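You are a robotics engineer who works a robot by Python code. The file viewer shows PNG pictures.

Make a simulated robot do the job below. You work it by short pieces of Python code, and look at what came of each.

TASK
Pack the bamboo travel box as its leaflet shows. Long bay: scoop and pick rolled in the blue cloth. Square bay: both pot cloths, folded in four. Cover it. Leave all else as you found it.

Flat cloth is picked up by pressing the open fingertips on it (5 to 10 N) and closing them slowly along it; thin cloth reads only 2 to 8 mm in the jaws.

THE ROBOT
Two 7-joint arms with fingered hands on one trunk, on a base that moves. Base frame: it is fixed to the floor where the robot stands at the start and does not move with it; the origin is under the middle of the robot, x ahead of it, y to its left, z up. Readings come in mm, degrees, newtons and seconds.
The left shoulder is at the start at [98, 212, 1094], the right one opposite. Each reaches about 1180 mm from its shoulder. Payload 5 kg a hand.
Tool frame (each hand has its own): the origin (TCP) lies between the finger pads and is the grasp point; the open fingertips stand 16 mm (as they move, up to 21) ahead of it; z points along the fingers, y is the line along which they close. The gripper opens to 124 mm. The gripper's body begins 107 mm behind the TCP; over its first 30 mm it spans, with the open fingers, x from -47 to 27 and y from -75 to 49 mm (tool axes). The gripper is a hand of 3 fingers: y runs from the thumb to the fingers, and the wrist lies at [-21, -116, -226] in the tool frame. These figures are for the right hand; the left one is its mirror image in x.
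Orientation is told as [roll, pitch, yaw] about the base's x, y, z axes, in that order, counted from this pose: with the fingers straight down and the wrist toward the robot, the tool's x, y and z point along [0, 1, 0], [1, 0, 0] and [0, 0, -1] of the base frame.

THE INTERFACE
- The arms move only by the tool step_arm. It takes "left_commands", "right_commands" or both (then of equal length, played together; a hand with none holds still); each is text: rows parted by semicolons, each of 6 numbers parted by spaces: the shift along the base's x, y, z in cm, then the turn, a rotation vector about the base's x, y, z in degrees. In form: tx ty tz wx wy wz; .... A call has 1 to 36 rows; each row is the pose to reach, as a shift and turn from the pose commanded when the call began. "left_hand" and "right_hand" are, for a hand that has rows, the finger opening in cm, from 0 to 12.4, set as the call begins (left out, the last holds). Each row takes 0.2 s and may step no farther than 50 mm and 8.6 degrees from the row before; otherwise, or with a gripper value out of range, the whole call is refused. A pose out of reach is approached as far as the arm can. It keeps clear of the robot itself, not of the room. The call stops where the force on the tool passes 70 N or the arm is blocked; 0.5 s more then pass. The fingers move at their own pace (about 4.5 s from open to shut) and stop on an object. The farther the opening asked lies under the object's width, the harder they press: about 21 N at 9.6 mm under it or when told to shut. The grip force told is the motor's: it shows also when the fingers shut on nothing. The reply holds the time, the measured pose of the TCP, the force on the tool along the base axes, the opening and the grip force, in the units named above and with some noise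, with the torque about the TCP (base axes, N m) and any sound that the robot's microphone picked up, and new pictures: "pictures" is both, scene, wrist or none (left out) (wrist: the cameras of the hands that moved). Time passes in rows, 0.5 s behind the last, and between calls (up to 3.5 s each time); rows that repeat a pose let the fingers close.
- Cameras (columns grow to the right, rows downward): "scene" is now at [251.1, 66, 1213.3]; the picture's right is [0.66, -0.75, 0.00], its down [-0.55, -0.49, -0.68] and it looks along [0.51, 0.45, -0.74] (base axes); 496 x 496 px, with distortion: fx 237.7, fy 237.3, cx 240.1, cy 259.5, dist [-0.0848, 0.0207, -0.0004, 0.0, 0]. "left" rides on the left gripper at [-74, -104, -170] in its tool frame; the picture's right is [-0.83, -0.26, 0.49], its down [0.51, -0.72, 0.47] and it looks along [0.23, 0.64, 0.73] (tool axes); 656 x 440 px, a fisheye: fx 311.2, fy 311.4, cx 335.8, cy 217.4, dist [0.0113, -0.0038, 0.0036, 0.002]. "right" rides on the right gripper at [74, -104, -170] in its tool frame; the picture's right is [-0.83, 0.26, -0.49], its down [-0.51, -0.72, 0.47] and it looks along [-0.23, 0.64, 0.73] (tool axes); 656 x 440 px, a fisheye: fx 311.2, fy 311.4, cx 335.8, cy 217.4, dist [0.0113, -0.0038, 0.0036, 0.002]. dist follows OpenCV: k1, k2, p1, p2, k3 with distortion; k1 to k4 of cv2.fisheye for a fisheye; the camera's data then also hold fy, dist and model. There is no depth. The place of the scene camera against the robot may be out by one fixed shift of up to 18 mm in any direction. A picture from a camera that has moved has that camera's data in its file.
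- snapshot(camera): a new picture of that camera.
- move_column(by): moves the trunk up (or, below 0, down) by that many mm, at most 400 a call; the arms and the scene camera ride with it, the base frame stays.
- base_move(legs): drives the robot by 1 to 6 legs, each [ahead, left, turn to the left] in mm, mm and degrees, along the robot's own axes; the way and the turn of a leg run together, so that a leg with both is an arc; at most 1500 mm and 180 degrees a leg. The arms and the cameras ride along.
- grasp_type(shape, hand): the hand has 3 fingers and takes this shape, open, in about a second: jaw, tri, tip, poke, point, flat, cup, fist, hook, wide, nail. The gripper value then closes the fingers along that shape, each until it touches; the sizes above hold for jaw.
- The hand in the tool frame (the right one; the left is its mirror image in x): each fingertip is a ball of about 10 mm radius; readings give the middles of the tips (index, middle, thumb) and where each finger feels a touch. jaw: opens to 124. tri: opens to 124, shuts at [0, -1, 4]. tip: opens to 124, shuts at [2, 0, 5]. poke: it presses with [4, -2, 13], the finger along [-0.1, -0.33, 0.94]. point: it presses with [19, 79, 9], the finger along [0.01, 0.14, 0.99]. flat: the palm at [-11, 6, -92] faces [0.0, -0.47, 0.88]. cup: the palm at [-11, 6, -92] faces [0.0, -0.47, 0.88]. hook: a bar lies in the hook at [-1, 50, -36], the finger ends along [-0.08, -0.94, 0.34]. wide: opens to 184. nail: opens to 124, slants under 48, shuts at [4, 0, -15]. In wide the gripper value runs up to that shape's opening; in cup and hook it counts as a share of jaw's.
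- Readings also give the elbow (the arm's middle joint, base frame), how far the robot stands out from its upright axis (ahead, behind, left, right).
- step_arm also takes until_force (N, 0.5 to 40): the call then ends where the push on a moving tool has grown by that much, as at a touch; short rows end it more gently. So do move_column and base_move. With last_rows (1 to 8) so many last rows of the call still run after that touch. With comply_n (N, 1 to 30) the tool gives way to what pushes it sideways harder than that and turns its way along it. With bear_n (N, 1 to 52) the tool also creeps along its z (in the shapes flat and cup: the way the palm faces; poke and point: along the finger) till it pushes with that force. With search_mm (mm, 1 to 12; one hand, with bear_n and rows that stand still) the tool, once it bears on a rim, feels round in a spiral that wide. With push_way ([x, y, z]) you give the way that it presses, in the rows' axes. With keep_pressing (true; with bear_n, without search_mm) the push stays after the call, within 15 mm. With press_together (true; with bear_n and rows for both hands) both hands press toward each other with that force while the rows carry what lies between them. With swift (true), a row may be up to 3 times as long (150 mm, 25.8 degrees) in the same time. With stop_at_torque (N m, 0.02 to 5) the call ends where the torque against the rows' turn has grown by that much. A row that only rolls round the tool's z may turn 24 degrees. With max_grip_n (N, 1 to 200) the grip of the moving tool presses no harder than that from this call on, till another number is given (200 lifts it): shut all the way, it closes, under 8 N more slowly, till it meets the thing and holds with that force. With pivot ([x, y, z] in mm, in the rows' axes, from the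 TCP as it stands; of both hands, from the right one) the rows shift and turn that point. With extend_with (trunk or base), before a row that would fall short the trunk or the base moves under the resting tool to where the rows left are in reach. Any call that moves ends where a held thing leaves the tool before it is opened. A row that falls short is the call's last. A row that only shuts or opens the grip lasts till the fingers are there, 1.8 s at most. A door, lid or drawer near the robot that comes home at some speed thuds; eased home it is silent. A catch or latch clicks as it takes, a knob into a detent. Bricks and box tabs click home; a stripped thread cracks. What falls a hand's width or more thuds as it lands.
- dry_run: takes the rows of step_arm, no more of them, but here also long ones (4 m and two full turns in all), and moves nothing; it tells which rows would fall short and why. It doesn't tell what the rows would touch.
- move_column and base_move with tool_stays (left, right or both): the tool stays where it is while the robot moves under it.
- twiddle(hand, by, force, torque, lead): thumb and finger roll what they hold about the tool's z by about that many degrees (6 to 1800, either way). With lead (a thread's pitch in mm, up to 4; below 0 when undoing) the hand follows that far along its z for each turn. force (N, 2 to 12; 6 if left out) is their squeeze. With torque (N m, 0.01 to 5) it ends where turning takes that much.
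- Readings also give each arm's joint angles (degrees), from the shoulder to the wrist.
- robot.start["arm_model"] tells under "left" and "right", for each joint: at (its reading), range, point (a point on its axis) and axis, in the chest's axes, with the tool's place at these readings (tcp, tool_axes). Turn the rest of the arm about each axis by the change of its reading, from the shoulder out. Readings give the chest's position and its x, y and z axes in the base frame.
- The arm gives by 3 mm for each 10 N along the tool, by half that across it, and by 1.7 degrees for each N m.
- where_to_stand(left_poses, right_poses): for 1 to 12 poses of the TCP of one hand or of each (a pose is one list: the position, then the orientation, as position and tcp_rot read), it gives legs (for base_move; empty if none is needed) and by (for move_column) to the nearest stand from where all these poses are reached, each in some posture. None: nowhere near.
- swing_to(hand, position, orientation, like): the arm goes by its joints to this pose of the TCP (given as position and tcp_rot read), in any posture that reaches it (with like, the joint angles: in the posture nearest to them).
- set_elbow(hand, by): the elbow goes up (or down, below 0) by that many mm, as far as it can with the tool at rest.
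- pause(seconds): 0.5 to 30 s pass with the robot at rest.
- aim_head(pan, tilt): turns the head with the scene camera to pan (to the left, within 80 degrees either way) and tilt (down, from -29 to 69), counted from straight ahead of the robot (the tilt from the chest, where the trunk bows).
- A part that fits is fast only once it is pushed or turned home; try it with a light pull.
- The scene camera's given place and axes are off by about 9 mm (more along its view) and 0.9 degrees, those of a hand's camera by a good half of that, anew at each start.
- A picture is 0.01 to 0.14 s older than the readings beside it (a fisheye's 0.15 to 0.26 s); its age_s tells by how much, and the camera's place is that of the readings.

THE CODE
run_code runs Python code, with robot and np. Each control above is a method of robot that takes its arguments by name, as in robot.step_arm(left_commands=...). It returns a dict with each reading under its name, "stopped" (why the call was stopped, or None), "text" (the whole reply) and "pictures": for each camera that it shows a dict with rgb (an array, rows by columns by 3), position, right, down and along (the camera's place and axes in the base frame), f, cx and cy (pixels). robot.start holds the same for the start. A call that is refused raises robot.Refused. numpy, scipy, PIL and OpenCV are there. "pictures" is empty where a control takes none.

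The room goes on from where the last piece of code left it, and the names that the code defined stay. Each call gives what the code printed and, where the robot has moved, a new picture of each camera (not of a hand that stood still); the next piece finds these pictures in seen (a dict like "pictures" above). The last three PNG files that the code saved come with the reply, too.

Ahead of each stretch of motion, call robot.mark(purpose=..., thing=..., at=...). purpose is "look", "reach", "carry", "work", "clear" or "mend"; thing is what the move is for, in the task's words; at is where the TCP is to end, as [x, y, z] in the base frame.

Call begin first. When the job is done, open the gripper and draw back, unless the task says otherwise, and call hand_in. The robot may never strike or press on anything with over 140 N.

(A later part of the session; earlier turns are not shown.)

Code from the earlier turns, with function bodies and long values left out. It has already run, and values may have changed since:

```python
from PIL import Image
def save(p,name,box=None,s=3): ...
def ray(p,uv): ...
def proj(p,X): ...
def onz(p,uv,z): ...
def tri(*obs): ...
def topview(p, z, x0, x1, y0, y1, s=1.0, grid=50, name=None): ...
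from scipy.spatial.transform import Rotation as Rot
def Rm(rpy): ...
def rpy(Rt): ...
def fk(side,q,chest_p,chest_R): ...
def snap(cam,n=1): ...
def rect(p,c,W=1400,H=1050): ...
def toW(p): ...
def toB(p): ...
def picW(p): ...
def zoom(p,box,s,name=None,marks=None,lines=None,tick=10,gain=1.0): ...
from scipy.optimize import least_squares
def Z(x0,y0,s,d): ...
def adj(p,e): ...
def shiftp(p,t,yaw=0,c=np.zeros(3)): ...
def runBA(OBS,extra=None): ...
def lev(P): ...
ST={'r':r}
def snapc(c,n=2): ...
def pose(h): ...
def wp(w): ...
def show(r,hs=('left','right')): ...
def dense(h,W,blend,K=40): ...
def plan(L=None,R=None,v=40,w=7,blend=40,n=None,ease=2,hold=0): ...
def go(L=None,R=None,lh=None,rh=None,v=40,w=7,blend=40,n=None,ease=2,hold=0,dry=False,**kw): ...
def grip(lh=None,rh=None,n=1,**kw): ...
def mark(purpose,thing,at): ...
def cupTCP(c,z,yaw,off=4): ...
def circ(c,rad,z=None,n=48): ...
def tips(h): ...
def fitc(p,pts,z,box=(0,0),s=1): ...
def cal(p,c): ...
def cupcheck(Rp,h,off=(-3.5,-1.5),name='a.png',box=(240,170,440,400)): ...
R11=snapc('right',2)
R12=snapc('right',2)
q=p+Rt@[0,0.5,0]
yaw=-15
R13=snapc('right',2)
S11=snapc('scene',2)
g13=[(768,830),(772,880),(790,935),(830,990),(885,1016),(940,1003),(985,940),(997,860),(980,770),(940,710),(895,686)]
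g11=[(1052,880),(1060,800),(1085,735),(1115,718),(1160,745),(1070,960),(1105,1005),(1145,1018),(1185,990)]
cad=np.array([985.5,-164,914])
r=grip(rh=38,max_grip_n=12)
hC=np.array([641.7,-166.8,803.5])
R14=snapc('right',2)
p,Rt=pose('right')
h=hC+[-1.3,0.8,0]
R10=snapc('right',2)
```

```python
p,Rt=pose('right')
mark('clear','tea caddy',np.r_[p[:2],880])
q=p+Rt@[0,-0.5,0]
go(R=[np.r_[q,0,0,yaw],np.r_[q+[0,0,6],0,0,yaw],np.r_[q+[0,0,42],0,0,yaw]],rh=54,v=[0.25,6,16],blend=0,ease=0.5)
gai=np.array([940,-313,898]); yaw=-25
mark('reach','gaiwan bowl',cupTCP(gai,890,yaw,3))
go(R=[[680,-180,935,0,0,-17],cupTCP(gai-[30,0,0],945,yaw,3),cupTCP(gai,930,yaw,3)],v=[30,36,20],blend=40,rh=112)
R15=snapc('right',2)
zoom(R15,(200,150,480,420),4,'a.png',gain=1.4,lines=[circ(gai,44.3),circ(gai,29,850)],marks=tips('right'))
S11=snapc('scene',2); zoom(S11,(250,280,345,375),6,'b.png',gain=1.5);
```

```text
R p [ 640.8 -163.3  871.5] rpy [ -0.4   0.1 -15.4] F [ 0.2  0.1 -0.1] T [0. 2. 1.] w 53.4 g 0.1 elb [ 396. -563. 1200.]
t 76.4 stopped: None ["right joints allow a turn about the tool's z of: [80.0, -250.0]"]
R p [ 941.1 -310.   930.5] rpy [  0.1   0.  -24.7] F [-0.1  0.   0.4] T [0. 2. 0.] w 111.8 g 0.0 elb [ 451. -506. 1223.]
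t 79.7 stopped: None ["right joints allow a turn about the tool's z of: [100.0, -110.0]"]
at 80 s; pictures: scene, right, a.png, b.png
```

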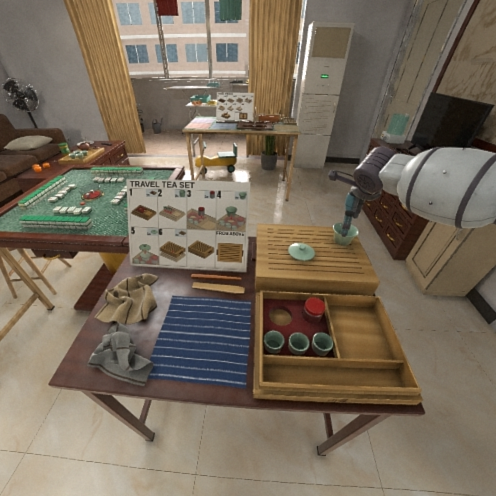

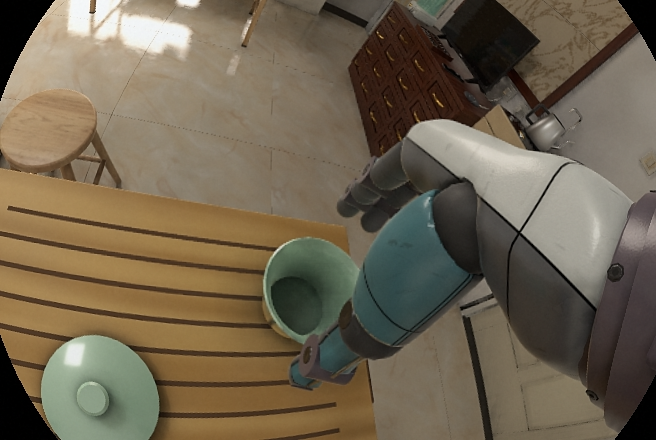

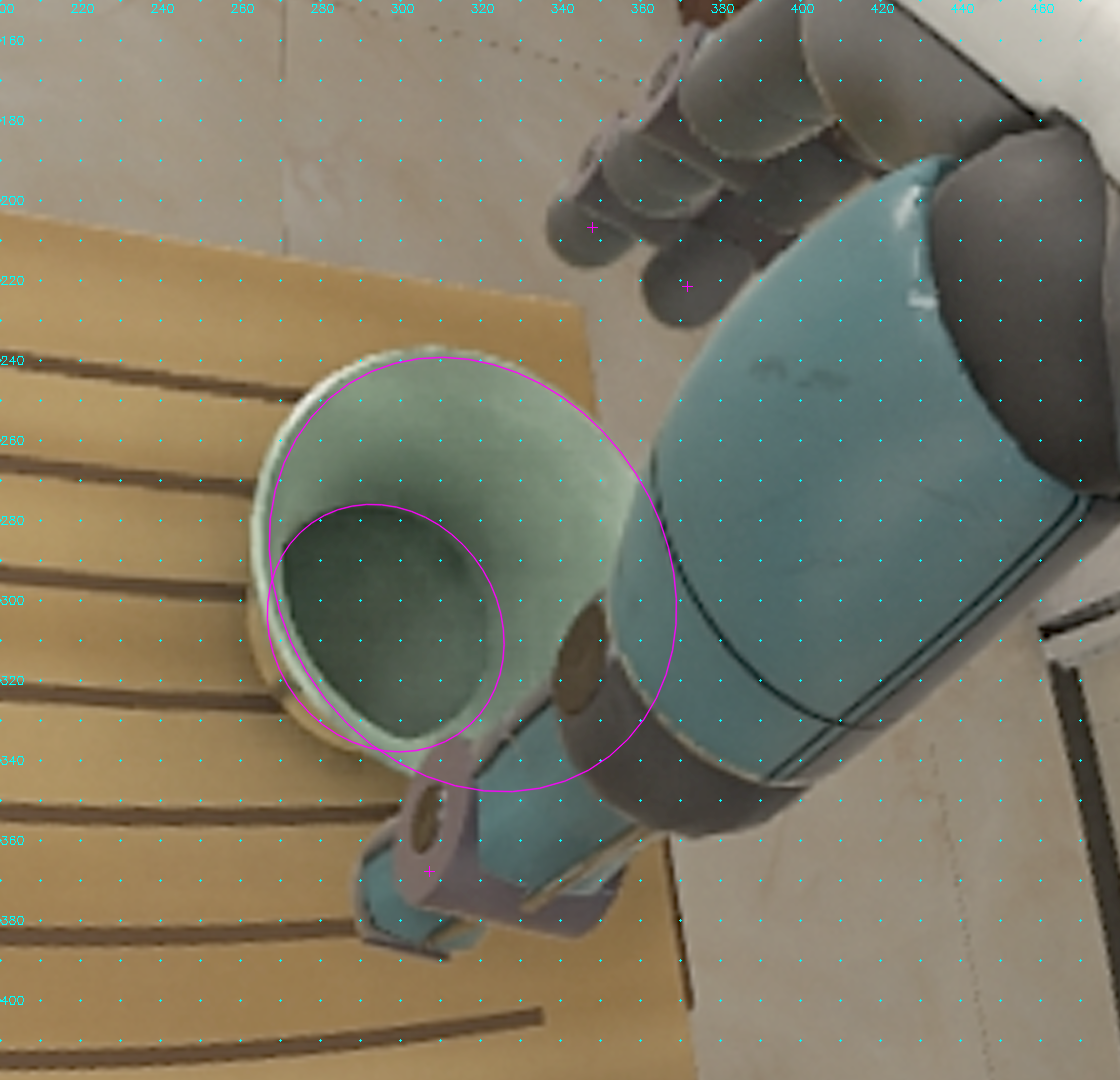

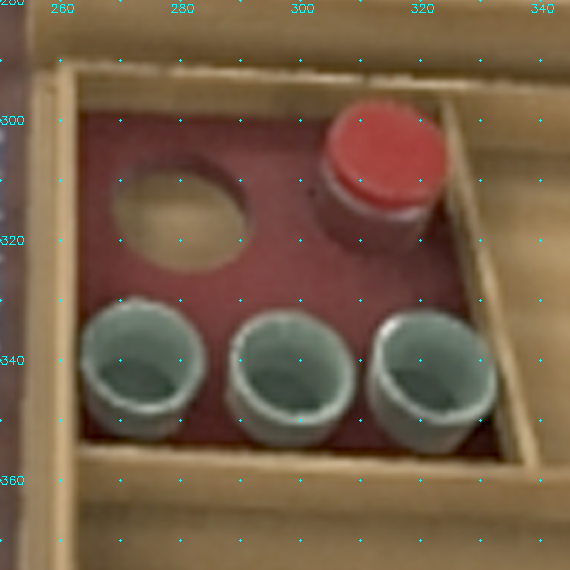

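```python
g15=[(250,530),(265,450),(310,390),(380,352),(440,345),(520,368),(590,415),(635,470),(265,620),(330,725),(410,775)]
f=fitc(R15,g15,898.5,(200,150),4); print(f)
gai=f[0]
go(R=[cupTCP(gai,890,yaw,3)],v=16)
r=grip(rh=60,max_grip_n=9)
R16=snapc('right',2)
zoom(R16,(220,170,440,400),4,'a.png',gain=1.4,lines=[circ(gai,45.5)],marks=tips('right'))
zoom(R15,(30,320,180,440),6,'b.png',gain=1.2);
```

```text
(array([ 940.8, -310.6,  898.5]), np.float64(45.6), np.float64(0.4))
R p [ 942.5 -308.   889.9] rpy [  0.1  -0.  -25.2] F [0.1 0.1 0. ] T [0. 2. 0.] w 111.8 g 0.0 elb [ 454. -498. 1206.]
t 81.1 stopped: None ["right joints allow a turn about the tool's z of: [90.0, -110.0]"]
R p [ 942.4 -308.2  889.4] rpy [  0.1  -0.  -25.2] F [0.  0.2 0.2] T [-1.  2.  0.] w 67.3 g 9.0 elb [ 454. -498. 1206.]
t 82.9 stopped: None ['right_touch: [[5.3, 38.2, -2.7], [-14.4, 35.5, 2.9], [-1.3, -41.3, -12.7]]', "right joints allow a turn about the tool's z of: [90.0, -110.0]"]
at 83 s; pictures: scene, right, a.png, b.png
```

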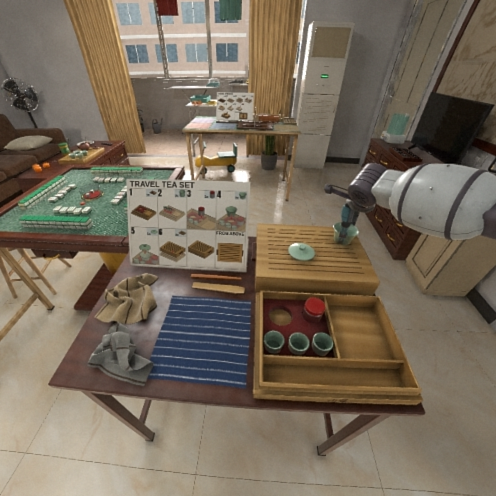

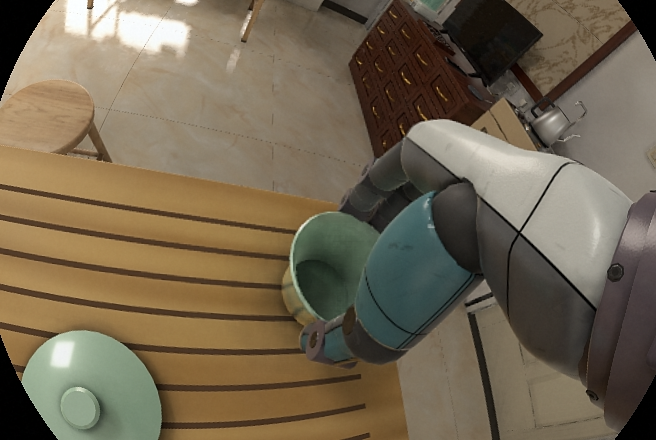

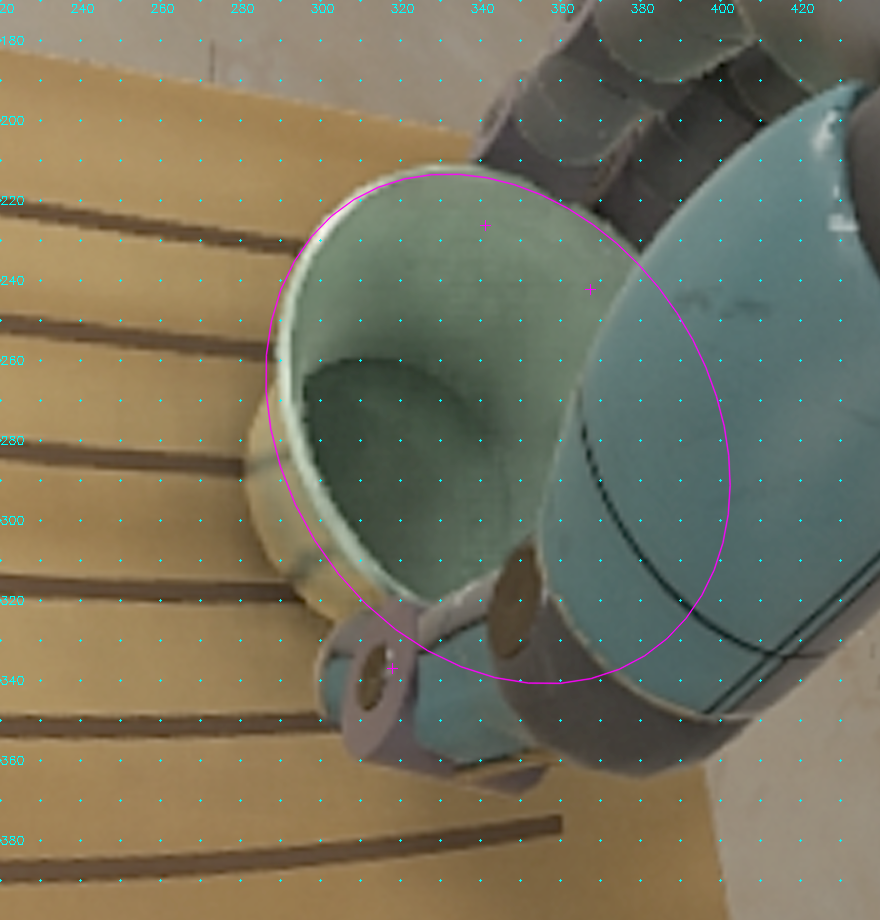

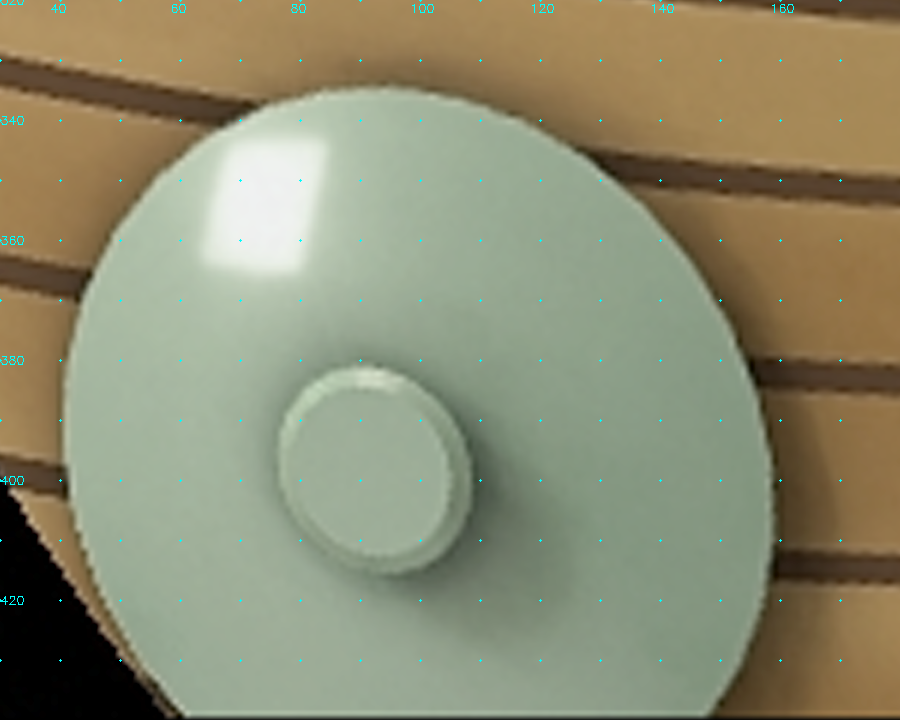

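```python
def fitrev(p,rings,c0,box,s,tilt=True):
    # rings: list of (radius, dz, points); body of revolution
    t=np.linspace(0,2*np.pi,721)
    def model(x):
        Rb=Rot.from_rotvec(np.radians([x[3],x[4],0])).as_matrix()
        return [x[:3]+np.c_[r*np.cos(t),r*np.sin(t),np.full_like(t,dz)]@Rb.T for r,dz,_ in rings]
    def res(x):
        o=[]
        for X,(r,dz,pts) in zip(model(x),rings):
            uv=proj(p,X); q=np.array(pts)/s+box
            for a in q:
                i=np.argmin(((uv[:-1]-a)**2).sum(1)); d=uv[i+1]-uv[i]; d/=np.linalg.norm(d)
                o.append(d[0]*(a-uv[i])[1]-d[1]*(a-uv[i])[0])
        o+=list(x[3:5]/(30 if tilt else 0.01))
        return np.array(o)
    so=least_squares(res,np.r_[c0,0,0],diff_step=1e-4,x_scale=1.0); return so.x,np.abs(so.fun).max()
b15=[(247,620),(258,670),(290,715),(330,745)]
i15=[(283,545),(320,515),(370,505),(430,525),(475,570),(495,640)]
print(fitc(R15,b15,852,(200,150),4),fitc(R15,i15,853,(200,150),4))
print(np.linalg.norm(onz(R15,np.array(b15)/4+(200,150),852)[:,:2]-gai[:2],axis=1),np.linalg.norm(onz(R15,np.array(i15)/4+(200,150),853)[:,:2]-gai[:2],axis=1))
r16=[(277,350),(285,280),(320,220),(380,178),(440,164),(500,172),(570,200),(635,245),(290,450),(325,530),(380,595)]
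b16=[(246,460),(258,420),(262,540),(300,595),(350,625)]
i16=[(303,378),(340,360),(390,358),(440,378),(490,430),(510,500)]
rb=np.linalg.norm(onz(R15,np.array(b15)/4+(200,150),852)[:,:2]-gai[:2],axis=1).mean(); ri=np.linalg.norm(onz(R15,np.array(i15)/4+(200,150),853)[:,:2]-gai[:2],axis=1).mean()
print(fitrev(R16,[(45.6,0,r16),(rb,-46.5,b16),(ri,-45.5,i16)],gai,(220,170),4), pose('right')[0])
```

```text
(array([ 939.4, -308.8,  852. ]), np.float64(30.1), np.float64(0.2)) (array([ 939.3, -309.9,  853. ]), np.float64(28.1), np.float64(0.1))
[31.8 32.4 32.2 32.2] [27.9 27.1 26.7 26.4 27.  27.6]
(array([ 943.2, -312.2,  898. ,    1. ,    0.4]), np.float64(1.8441236926261306)) [ 942.4 -308.2  889.4]
at 83 s; pictures: none, as the robot has not moved
```

```python
hB=np.array([635.0,-77.6,803.5])
def held(c,z,yaw,off): return np.r_[np.array(c[:2])-(Rm([0,0,yaw])@[off[0],off[1],0])[:2],z,0,0,yaw]
off=(-3.3,2.4); p,_=pose('right')
mark('carry','gaiwan bowl',held(hB,828,-35,off))
go(R=[np.r_[p+[-5,0,48],0,0,yaw],held(hB+[10,-5,0],932,-35,off),held(hB,866,-35,off)],v=[20,38,22],blend=25)
yaw=-35
R17=snapc('right',2)
p,Rt=pose('right')
zoom(R17,(220,170,440,400),4,'a.png',lines=[circ(p+Rt@[*off,-8.6],45.6),circ(p+Rt@[*off,38],31.5),circ(hB,34)],gain=1.7);
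```

```text
R p [635.  -72.5 865.7] rpy [ -0.1   0.2 -35. ] F [ 0.1  0.1 -0.9] T [-0.  4.  0.] w 67.3 g 9.1 elb [ 481. -455. 1182.]
t 86.7 stopped: None ['right_touch: [[7.3, 37.3, -3.3], [-14.5, 34.9, 3.2], [-1.0, -41.7, -12.5]]', "right joints allow a turn about the tool's z of: [50.0, -100.0]"]
at 87 s; pictures: scene, right, a.png
```

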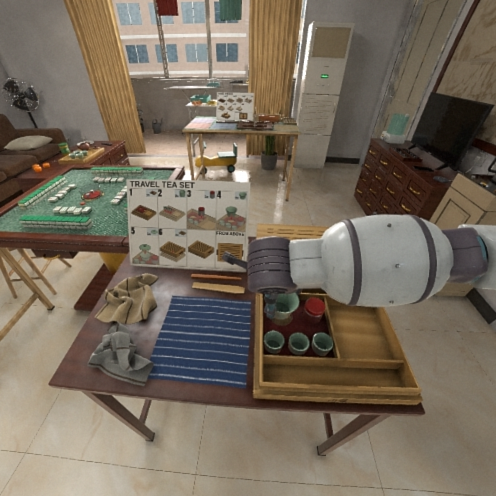

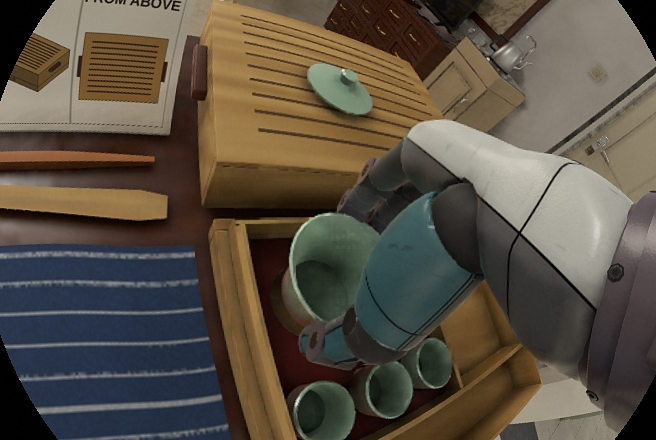

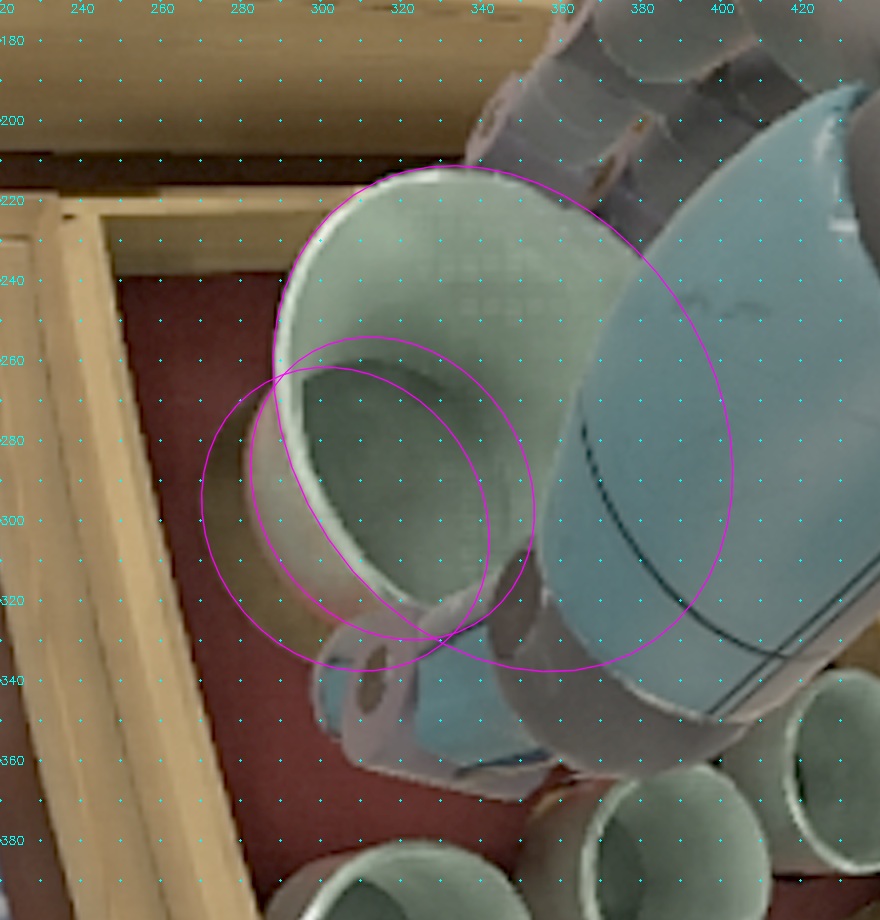

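```python
h=hB+[0.3,-0.6,0]
go(R=[held(h,823,yaw,off)],v=5,until_force=4,ease=1)
R18=snapc('right',2)
zoom(R18,(220,150,440,400),4,'a.png',gain=1.7);
```

```text
R p [635.1 -75.1 835.8] rpy [  0.3  -0.2 -35. ] F [ 0.  -1.4 -0.1] T [-6. -1.  0.] w 65.2 g 9.5 elb [ 479. -453. 1166.]
t 89.1 stopped: stopped in row 9 (right hand): the force on the tool changed by as much as was asked; the commanded pose now lies on the row's line, as far along as the tool got ['right_touch: [[5.9, 41.9, -14.0], [-14.8, 33.5, 2.3], [-1.0, -36.4, -2.0]]', "right joints allow a turn about the tool's z of: [50.0, -100.0]", "stopped in row 9 (right hand): the force on the tool changed by as much as was asked; the commanded pose now lies on the row's line, as far along as the tool got"]
at 89 s; pictures: scene, right, a.png
```

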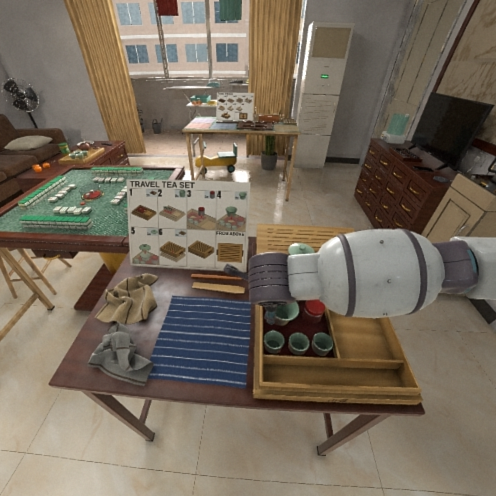

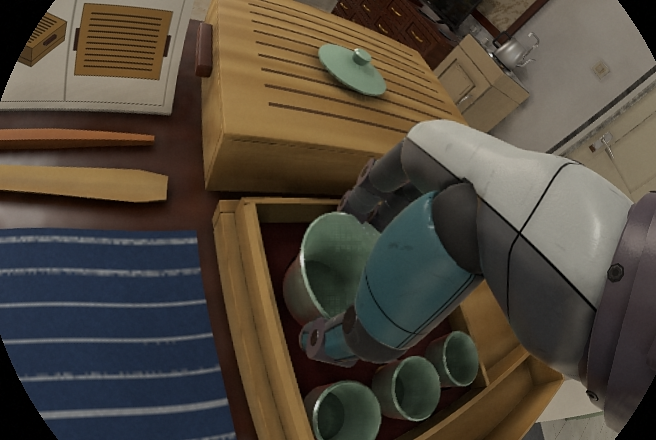

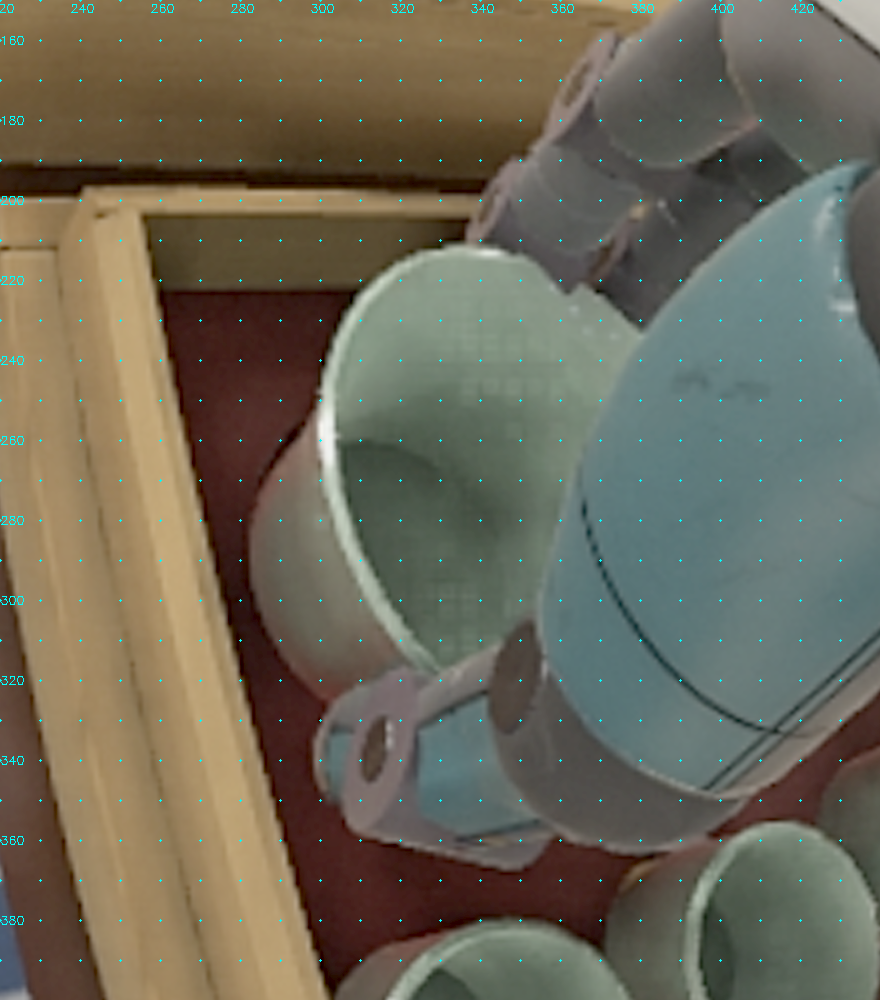

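```python
r18=[(318,420),(328,345),(370,285),(420,252),(470,243),(525,255),(580,285),(640,330),(325,500),(355,575),(400,640)]
b18=[(250,540),(255,500),(258,610),(290,665),(330,700)]
i18=[(337,440),(380,441),(425,460),(470,495)]
x,e=fitrev(R18,[(45.6,0,r18),(rb,-46.5,b18),(ri,-45.5,i18)],np.r_[hB[:2],846],(220,150),4); print(x,e)
x2,e=fitrev(R18,[(45.6,0,r18),(ri,-45.5,i18)],np.r_[hB[:2],846],(220,150),4); print(x2,e)
for x_ in (x,x2):
    Rb=Rot.from_rotvec(np.radians([x_[3],x_[4],0])).as_matrix(); print('foot',x_[:3]+Rb@[0,0,-48.5])
print(onz(R18,np.array([(262,480),(300,430),(250,540),(258,610),(290,665),(330,700)])/4+(220,150),803.5))
zoom(R18,(260,190,400,350),6,'a.png',gain=2,lines=[circ(hB,34)]);
```

```text
[632.9 -80.8 849.    7.7   0. ] 0.9947681490619488
[632.6 -80.4 849.6   7.9  -0. ] 0.9667365615950431
foot [632.9 -74.3 801. ]
foot [632.6 -73.8 801.6]
[[653.5 -50.9 803.5]
 [663.  -61.2 803.5]
 [642.2 -45.7 803.5]
 [629.1 -44.2 803.5]
 [618.3 -47.8 803.5]
 [610.7 -53.8 803.5]]
at 89 s; pictures: a.png
```

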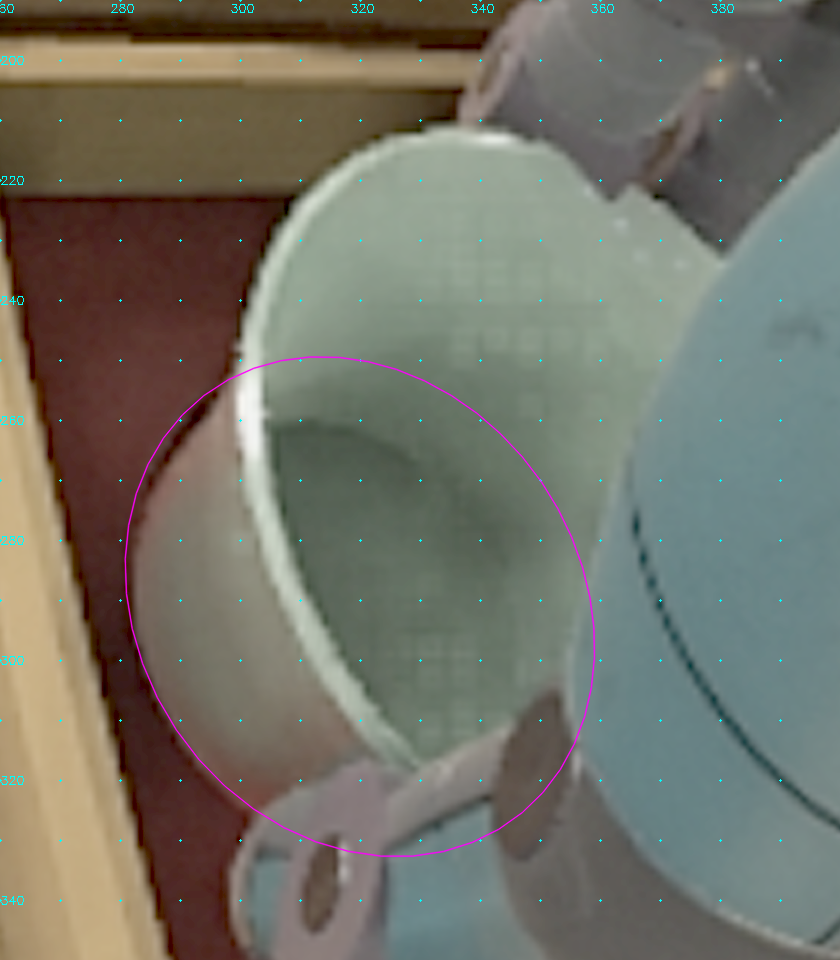

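```python
p,Rt=pose('right'); ft=np.array([632.8,-74.1,801.2]); Rx=Rot.from_euler('x',-7,degrees=True).as_matrix()
p2=ft+[2.2,-3.8,2.5]+Rx@(p-ft); R2=Rx@Rt
mark('mend','gaiwan bowl',p2-[0,0,16])
go(R=[(p2,R2),(p2-[0,0,20],R2)],v=4,w=3,blend=0,until_force=4,ease=1)
R18=snapc('right',2)
zoom(R18,(220,150,440,400),4,'a.png',gain=1.7,lines=[circ(hB,45.6,836.5)]);
```

```text
R p [637.5 -73.7 834.8] rpy [ -5.4  -4.1 -34.8] F [ 0.  -0.4 -0.8] T [-1. -2.  1.] w 65.2 g 9.3 elb [ 494. -425. 1167.]
t 90.8 stopped: stopped in row 6 (right hand): the force on the tool changed by as much as was asked; the commanded pose now lies on the row's line, as far along as the tool got ['right_touch: [[5.9, 40.4, -15.1], [-14.6, 33.7, 2.2], [-1.3, -37.5, -0.1]]', "right joints allow a turn about the tool's z of: [50.0, -100.0]", "stopped in row 6 (right hand): the force on the tool changed by as much as was asked; the commanded pose now lies on the row's line, as far along as the tool got"]
at 91 s; pictures: scene, right, a.png
```

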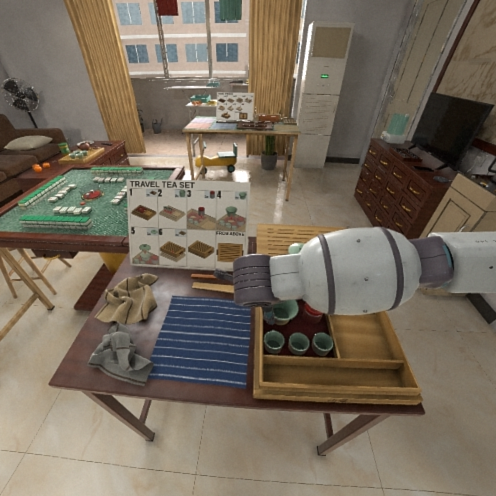

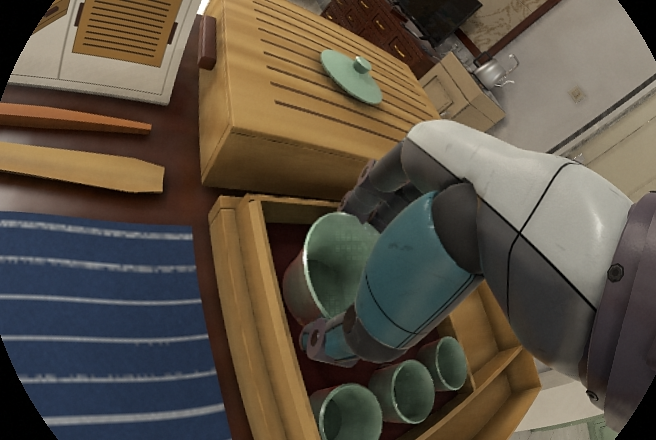

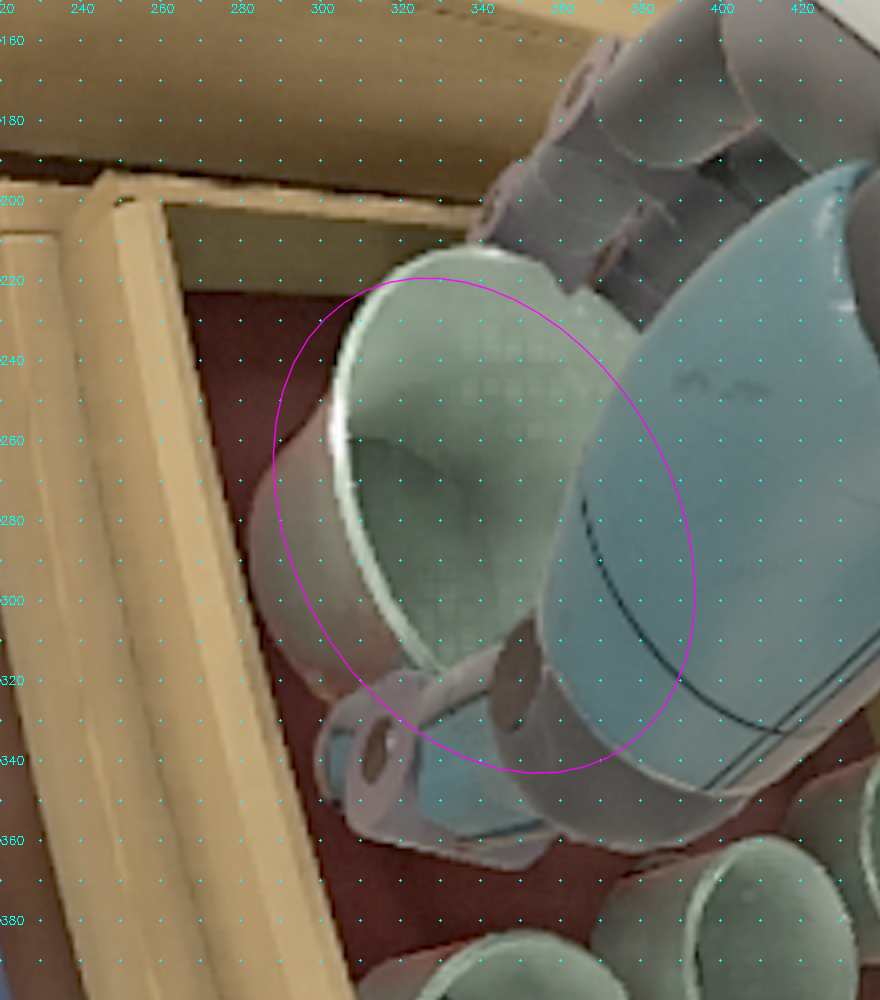

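```python
r18=[(328,430),(337,350),(375,288),(420,255),(470,244),(525,255),(580,285),(640,330),(337,510),(367,585),(408,645)]
b18=[(247,540),(255,495),(256,610),(285,660),(325,695)]
i18=[(349,437),(385,442),(425,460),(465,490)]
x,e=fitrev(R18,[(45.6,0,r18),(rb,-46.5,b18),(ri,-45.5,i18)],np.r_[hB[:2],846],(220,150),4); print(x,e)
Rb=Rot.from_rotvec(np.radians([x[3],x[4],0])).as_matrix(); ft=x[:3]+Rb@[0,0,-48.5]; print('foot',ft)
R18=snapc('right',6)
zoom(R18,(265,225,335,335),9,'a.png',gain=2.2,tick=0)
zoom(R18,(265,225,335,335),9,'b.png',gain=2.2,lines=[circ(hB,34)])
print(onz(R18,np.array([(185,291),(340,295)])/4+(220,150),803.5),onz(R18,np.array([(163,204),(355,980)])/4+(220,150),830.5))
print('R12 walls',onz(R12,np.array([(188,152),(300,160)]),803.5),onz(R12,np.array([(186,132),(217,376)]),830.5))
print(ST['r']['right_fingertips'],tips('right'))
zoom(R16,(265,225,335,335),9,'c.png',gain=1.4,tick=0);
```

```text
[634.2 -78.4 849.3   2.3  -1. ] 1.316686423706586
foot [635.  -76.5 800.8]
[[693.2 -43.6 803.5]
 [694.4 -80.2 803.5]] [[694.6 -26.5 830.5]
 [567.6 -28.7 830.5]]
R12 walls [[ 694.   -29.8  803.5]
 [ 696.4 -151.2  803.5]] [[694.  -23.8 830.5]
 [497.2 -28.4 830.5]]
[[7.3, 41.5, 5.0], [-16.1, 41.2, 3.3], [0.0, -44.6, 3.7]] [[ 675.7  -92.   832.1]
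 [ 662.  -110.7  836. ]
 [ 601.   -48.8  827.9]]
at 91 s; pictures: a.png, b.png, c.png
```

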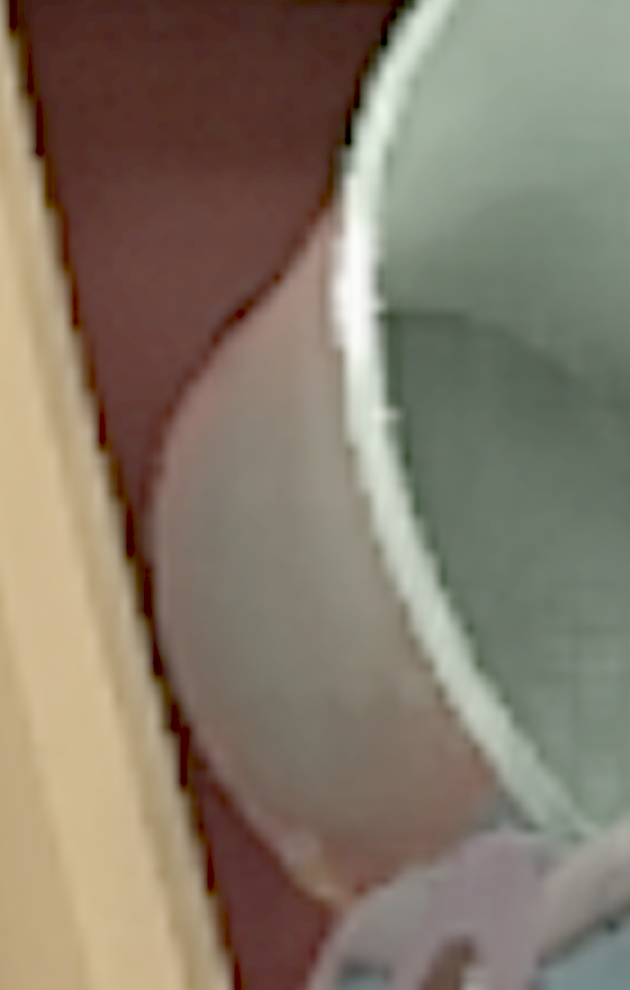

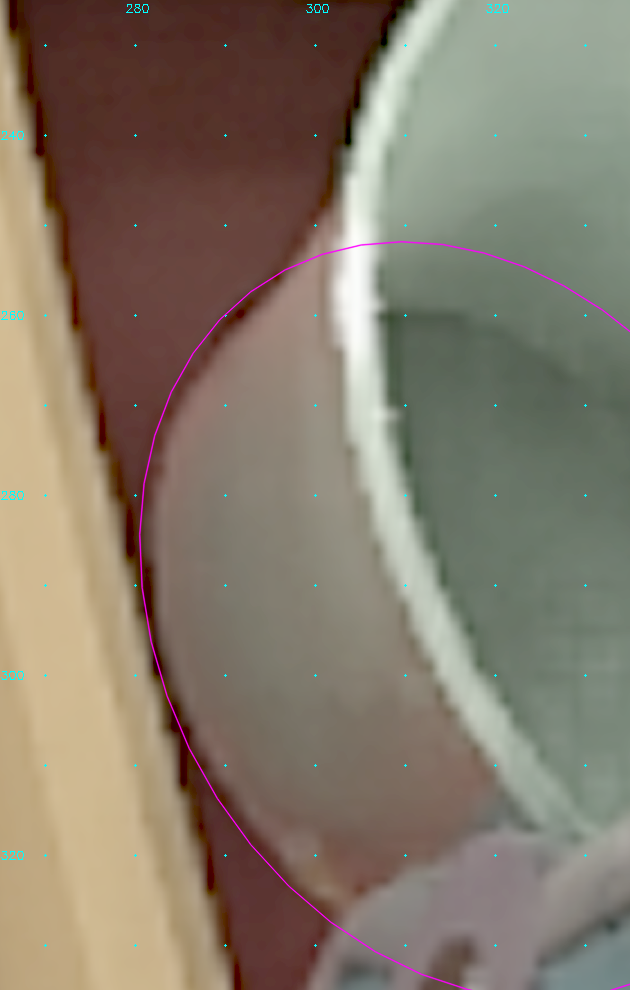

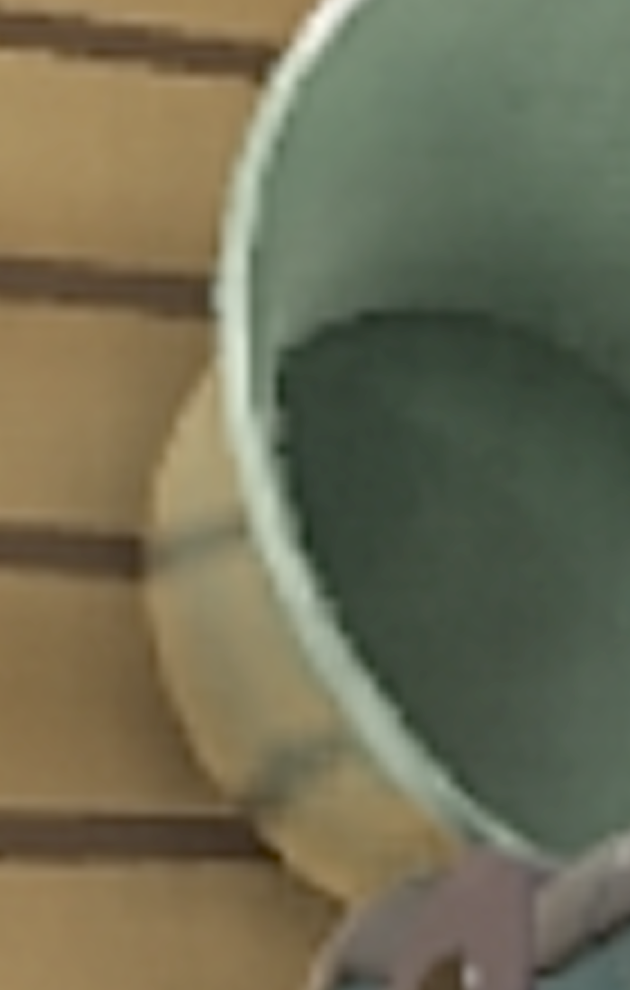

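```python
p,Rt=pose('right'); Rx=Rot.from_rotvec(np.radians([-1.5,0.7,0])).as_matrix()
p2=ft+[-0.5,-3.2,3]+Rx@(p-ft); R2=Rx@Rt
go(R=[(p2,R2),(p2-[0,0,20],R2)],v=3,w=3,blend=0,until_force=4,ease=1)
R18=snapc('right',2)
zoom(R18,(220,150,440,400),4,'a.png',gain=1.7,lines=[circ(hB,45.6,836.5)]);
```

```text
R p [637.2 -75.5 824.9] rpy [ -7.2  -4.2 -34.6] F [ 0.  -0.3  0.2] T [7. 2. 4.] w 65.2 g 9.5 elb [ 496. -420. 1160.]
t 93.0 stopped: stopped in row 9 (right hand): the force on the tool changed by as much as was asked; the commanded pose now lies on the row's line, as far along as the tool got ['right_touch: [[6.1, 41.4, -14.5], [-15.3, 33.3, 2.3], [-1.1, -38.2, 3.3]]', "right joints allow a turn about the tool's z of: [50.0, -280.0]", "stopped in row 9 (right hand): the force on the tool changed by as much as was asked; the commanded pose now lies on the row's line, as far along as the tool got"]
at 93 s; pictures: scene, right, a.png
```

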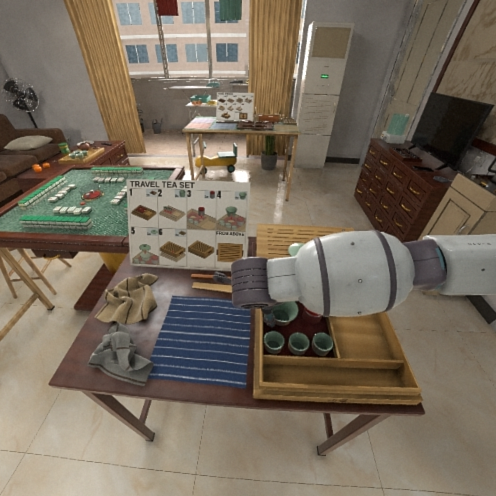

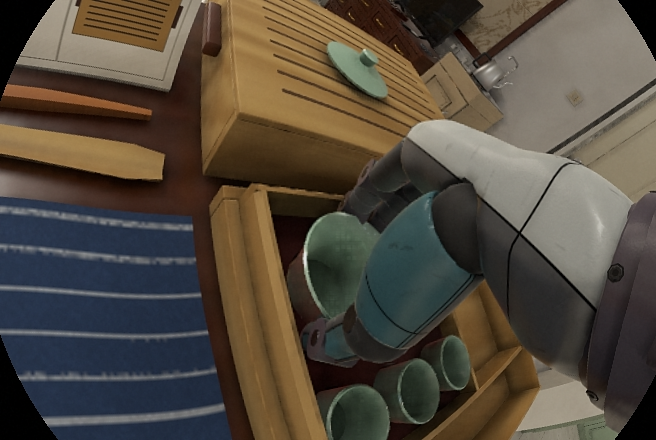

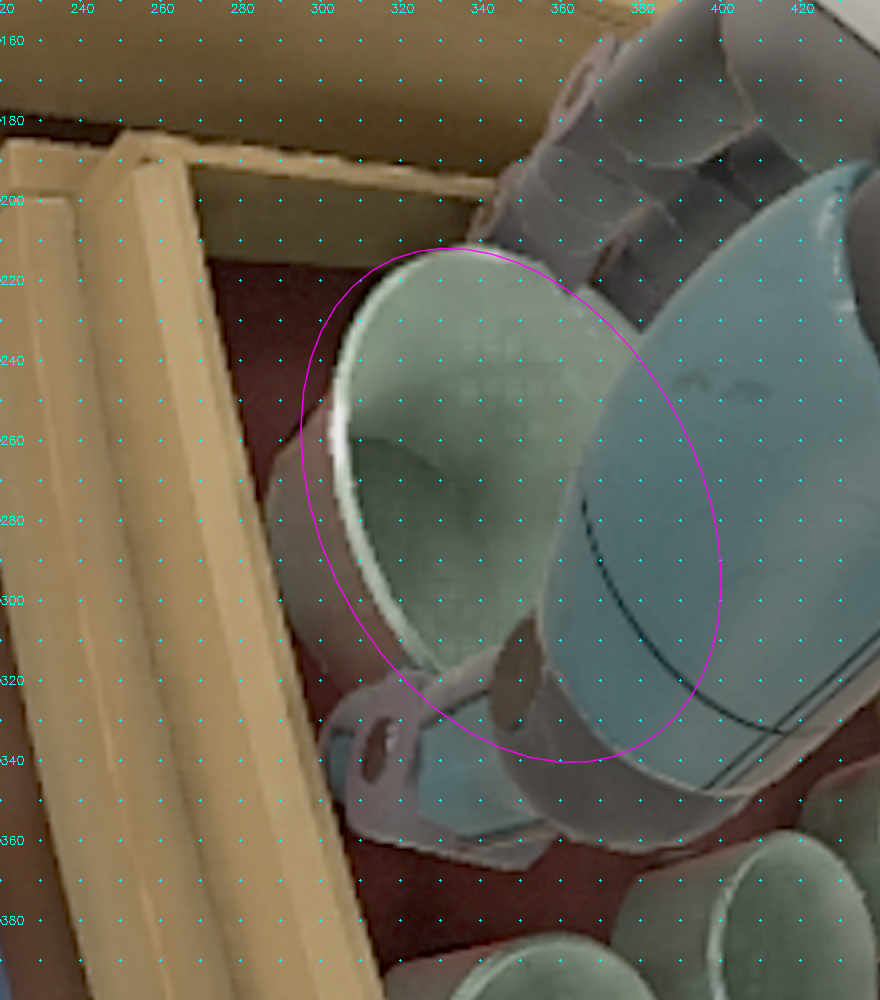

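```python
c=np.array([634.5,-79.5,0]); p,Rt=pose('right')
mark('clear','gaiwan bowl',held(c,880,-39,(-3.3,1)))
go(R=[(p+[-0.5,0,1],Rt),held(c,833,-39,(-3.3,1)),held(c,850,-39,(-3.3,1)),held(c+[25,-15,0],905,-35,(-3.3,1))],v=[0.5,2.5,6,25],w=3,blend=3,ease=0.5,rh=95)
R19=snapc('right',2); S19=snapc('scene',2)
zoom(R19,(180,220,400,440),4,'a.png',gain=1.7,lines=[circ(c,45.6,836.5)])
l15=[(63,400),(95,265),(190,145),(380,86),(560,135),(700,265),(775,490),(750,660),(90,570),(150,680)]
k15=[(277,455),(300,400),(365,366),(440,395),(473,475),(450,545),(390,576),(310,535)]
print(fitc(R15,l15,856,(30,320),6),fitc(R15,k15,876,(30,320),6))
zoom(R19,(250,60,420,190),6,'b.png',gain=1.2);
```

```text
R p [659.6 -92.  905.5] rpy [ -0.1   0.1 -34.9] F [-0.  -0.1  0.2] T [3. 0. 1.] w 95.2 g 0.1 elb [ 472. -473. 1200.]
t 97.1 stopped: None ["right joints allow a turn about the tool's z of: [60.0, -280.0]"]
(array([ 856.3, -150.2,  856. ]), np.float64(45.2), np.float64(0.4)) (array([ 856.3, -150.2,  876. ]), np.float64(11.3), np.float64(0.4))
at 97 s; pictures: scene, right, a.png, b.png
```

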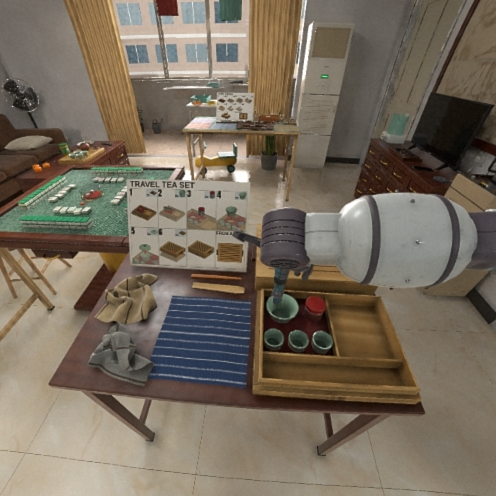

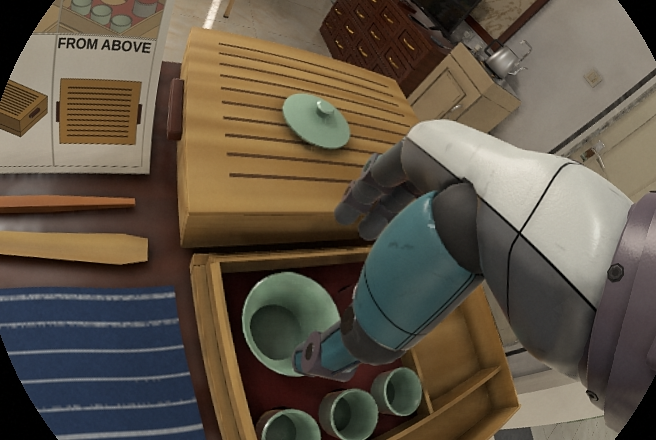

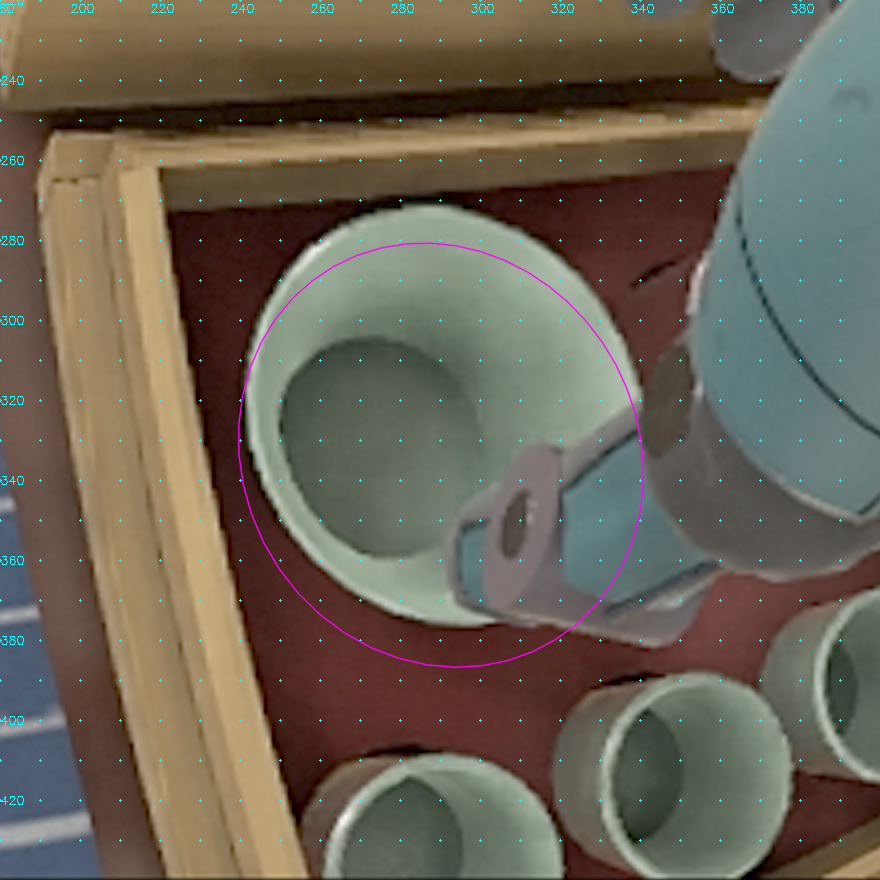

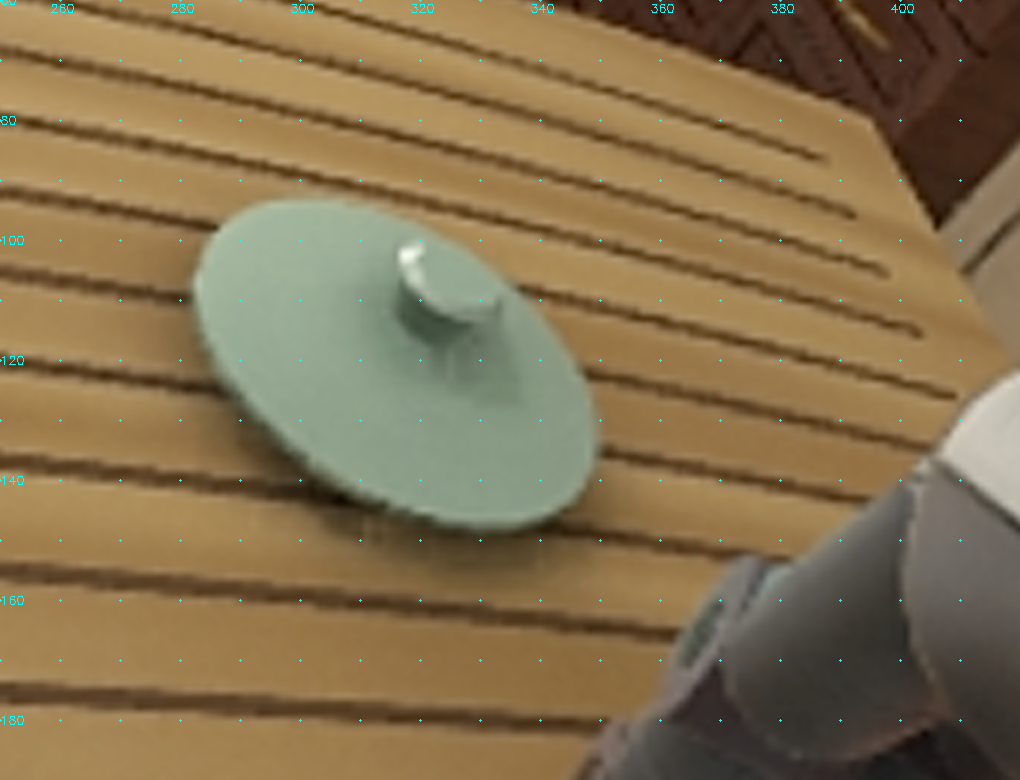

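```python
a=zoom(S11,(240,270,435,415),4,gain=1.3); b=zoom(S19,(240,270,435,415),4,gain=1.3)
Image.fromarray(np.hstack([a,b])).save('a.png')
a=topview(R17,830.5,470,780,-260,30,2.5,grid=25); b=topview(R19,830.5,470,780,-260,30,2.5,grid=25)
Image.fromarray((255*(np.hstack([a,b])/255.)**0.7).astype(np.uint8)).save('b.png')
r19=[(245,410),(262,320),(320,245),(420,204),(520,235),(600,315),(640,390),(275,510),(350,590),(440,625)]
i19=[(278,420),(300,365),(370,337),(440,360),(478,410),(300,500),(380,558)]
print(fitrev(R19,[(45.6,0,r19),(ri,-45.5,i19)],np.r_[hB[:2],837],(180,220),4))
```

```text
(array([642.6, -83.2, 834.6,  -0. ,  -0.6]), np.float64(1.4973383419408925))
at 97 s; pictures: a.png, b.png
```

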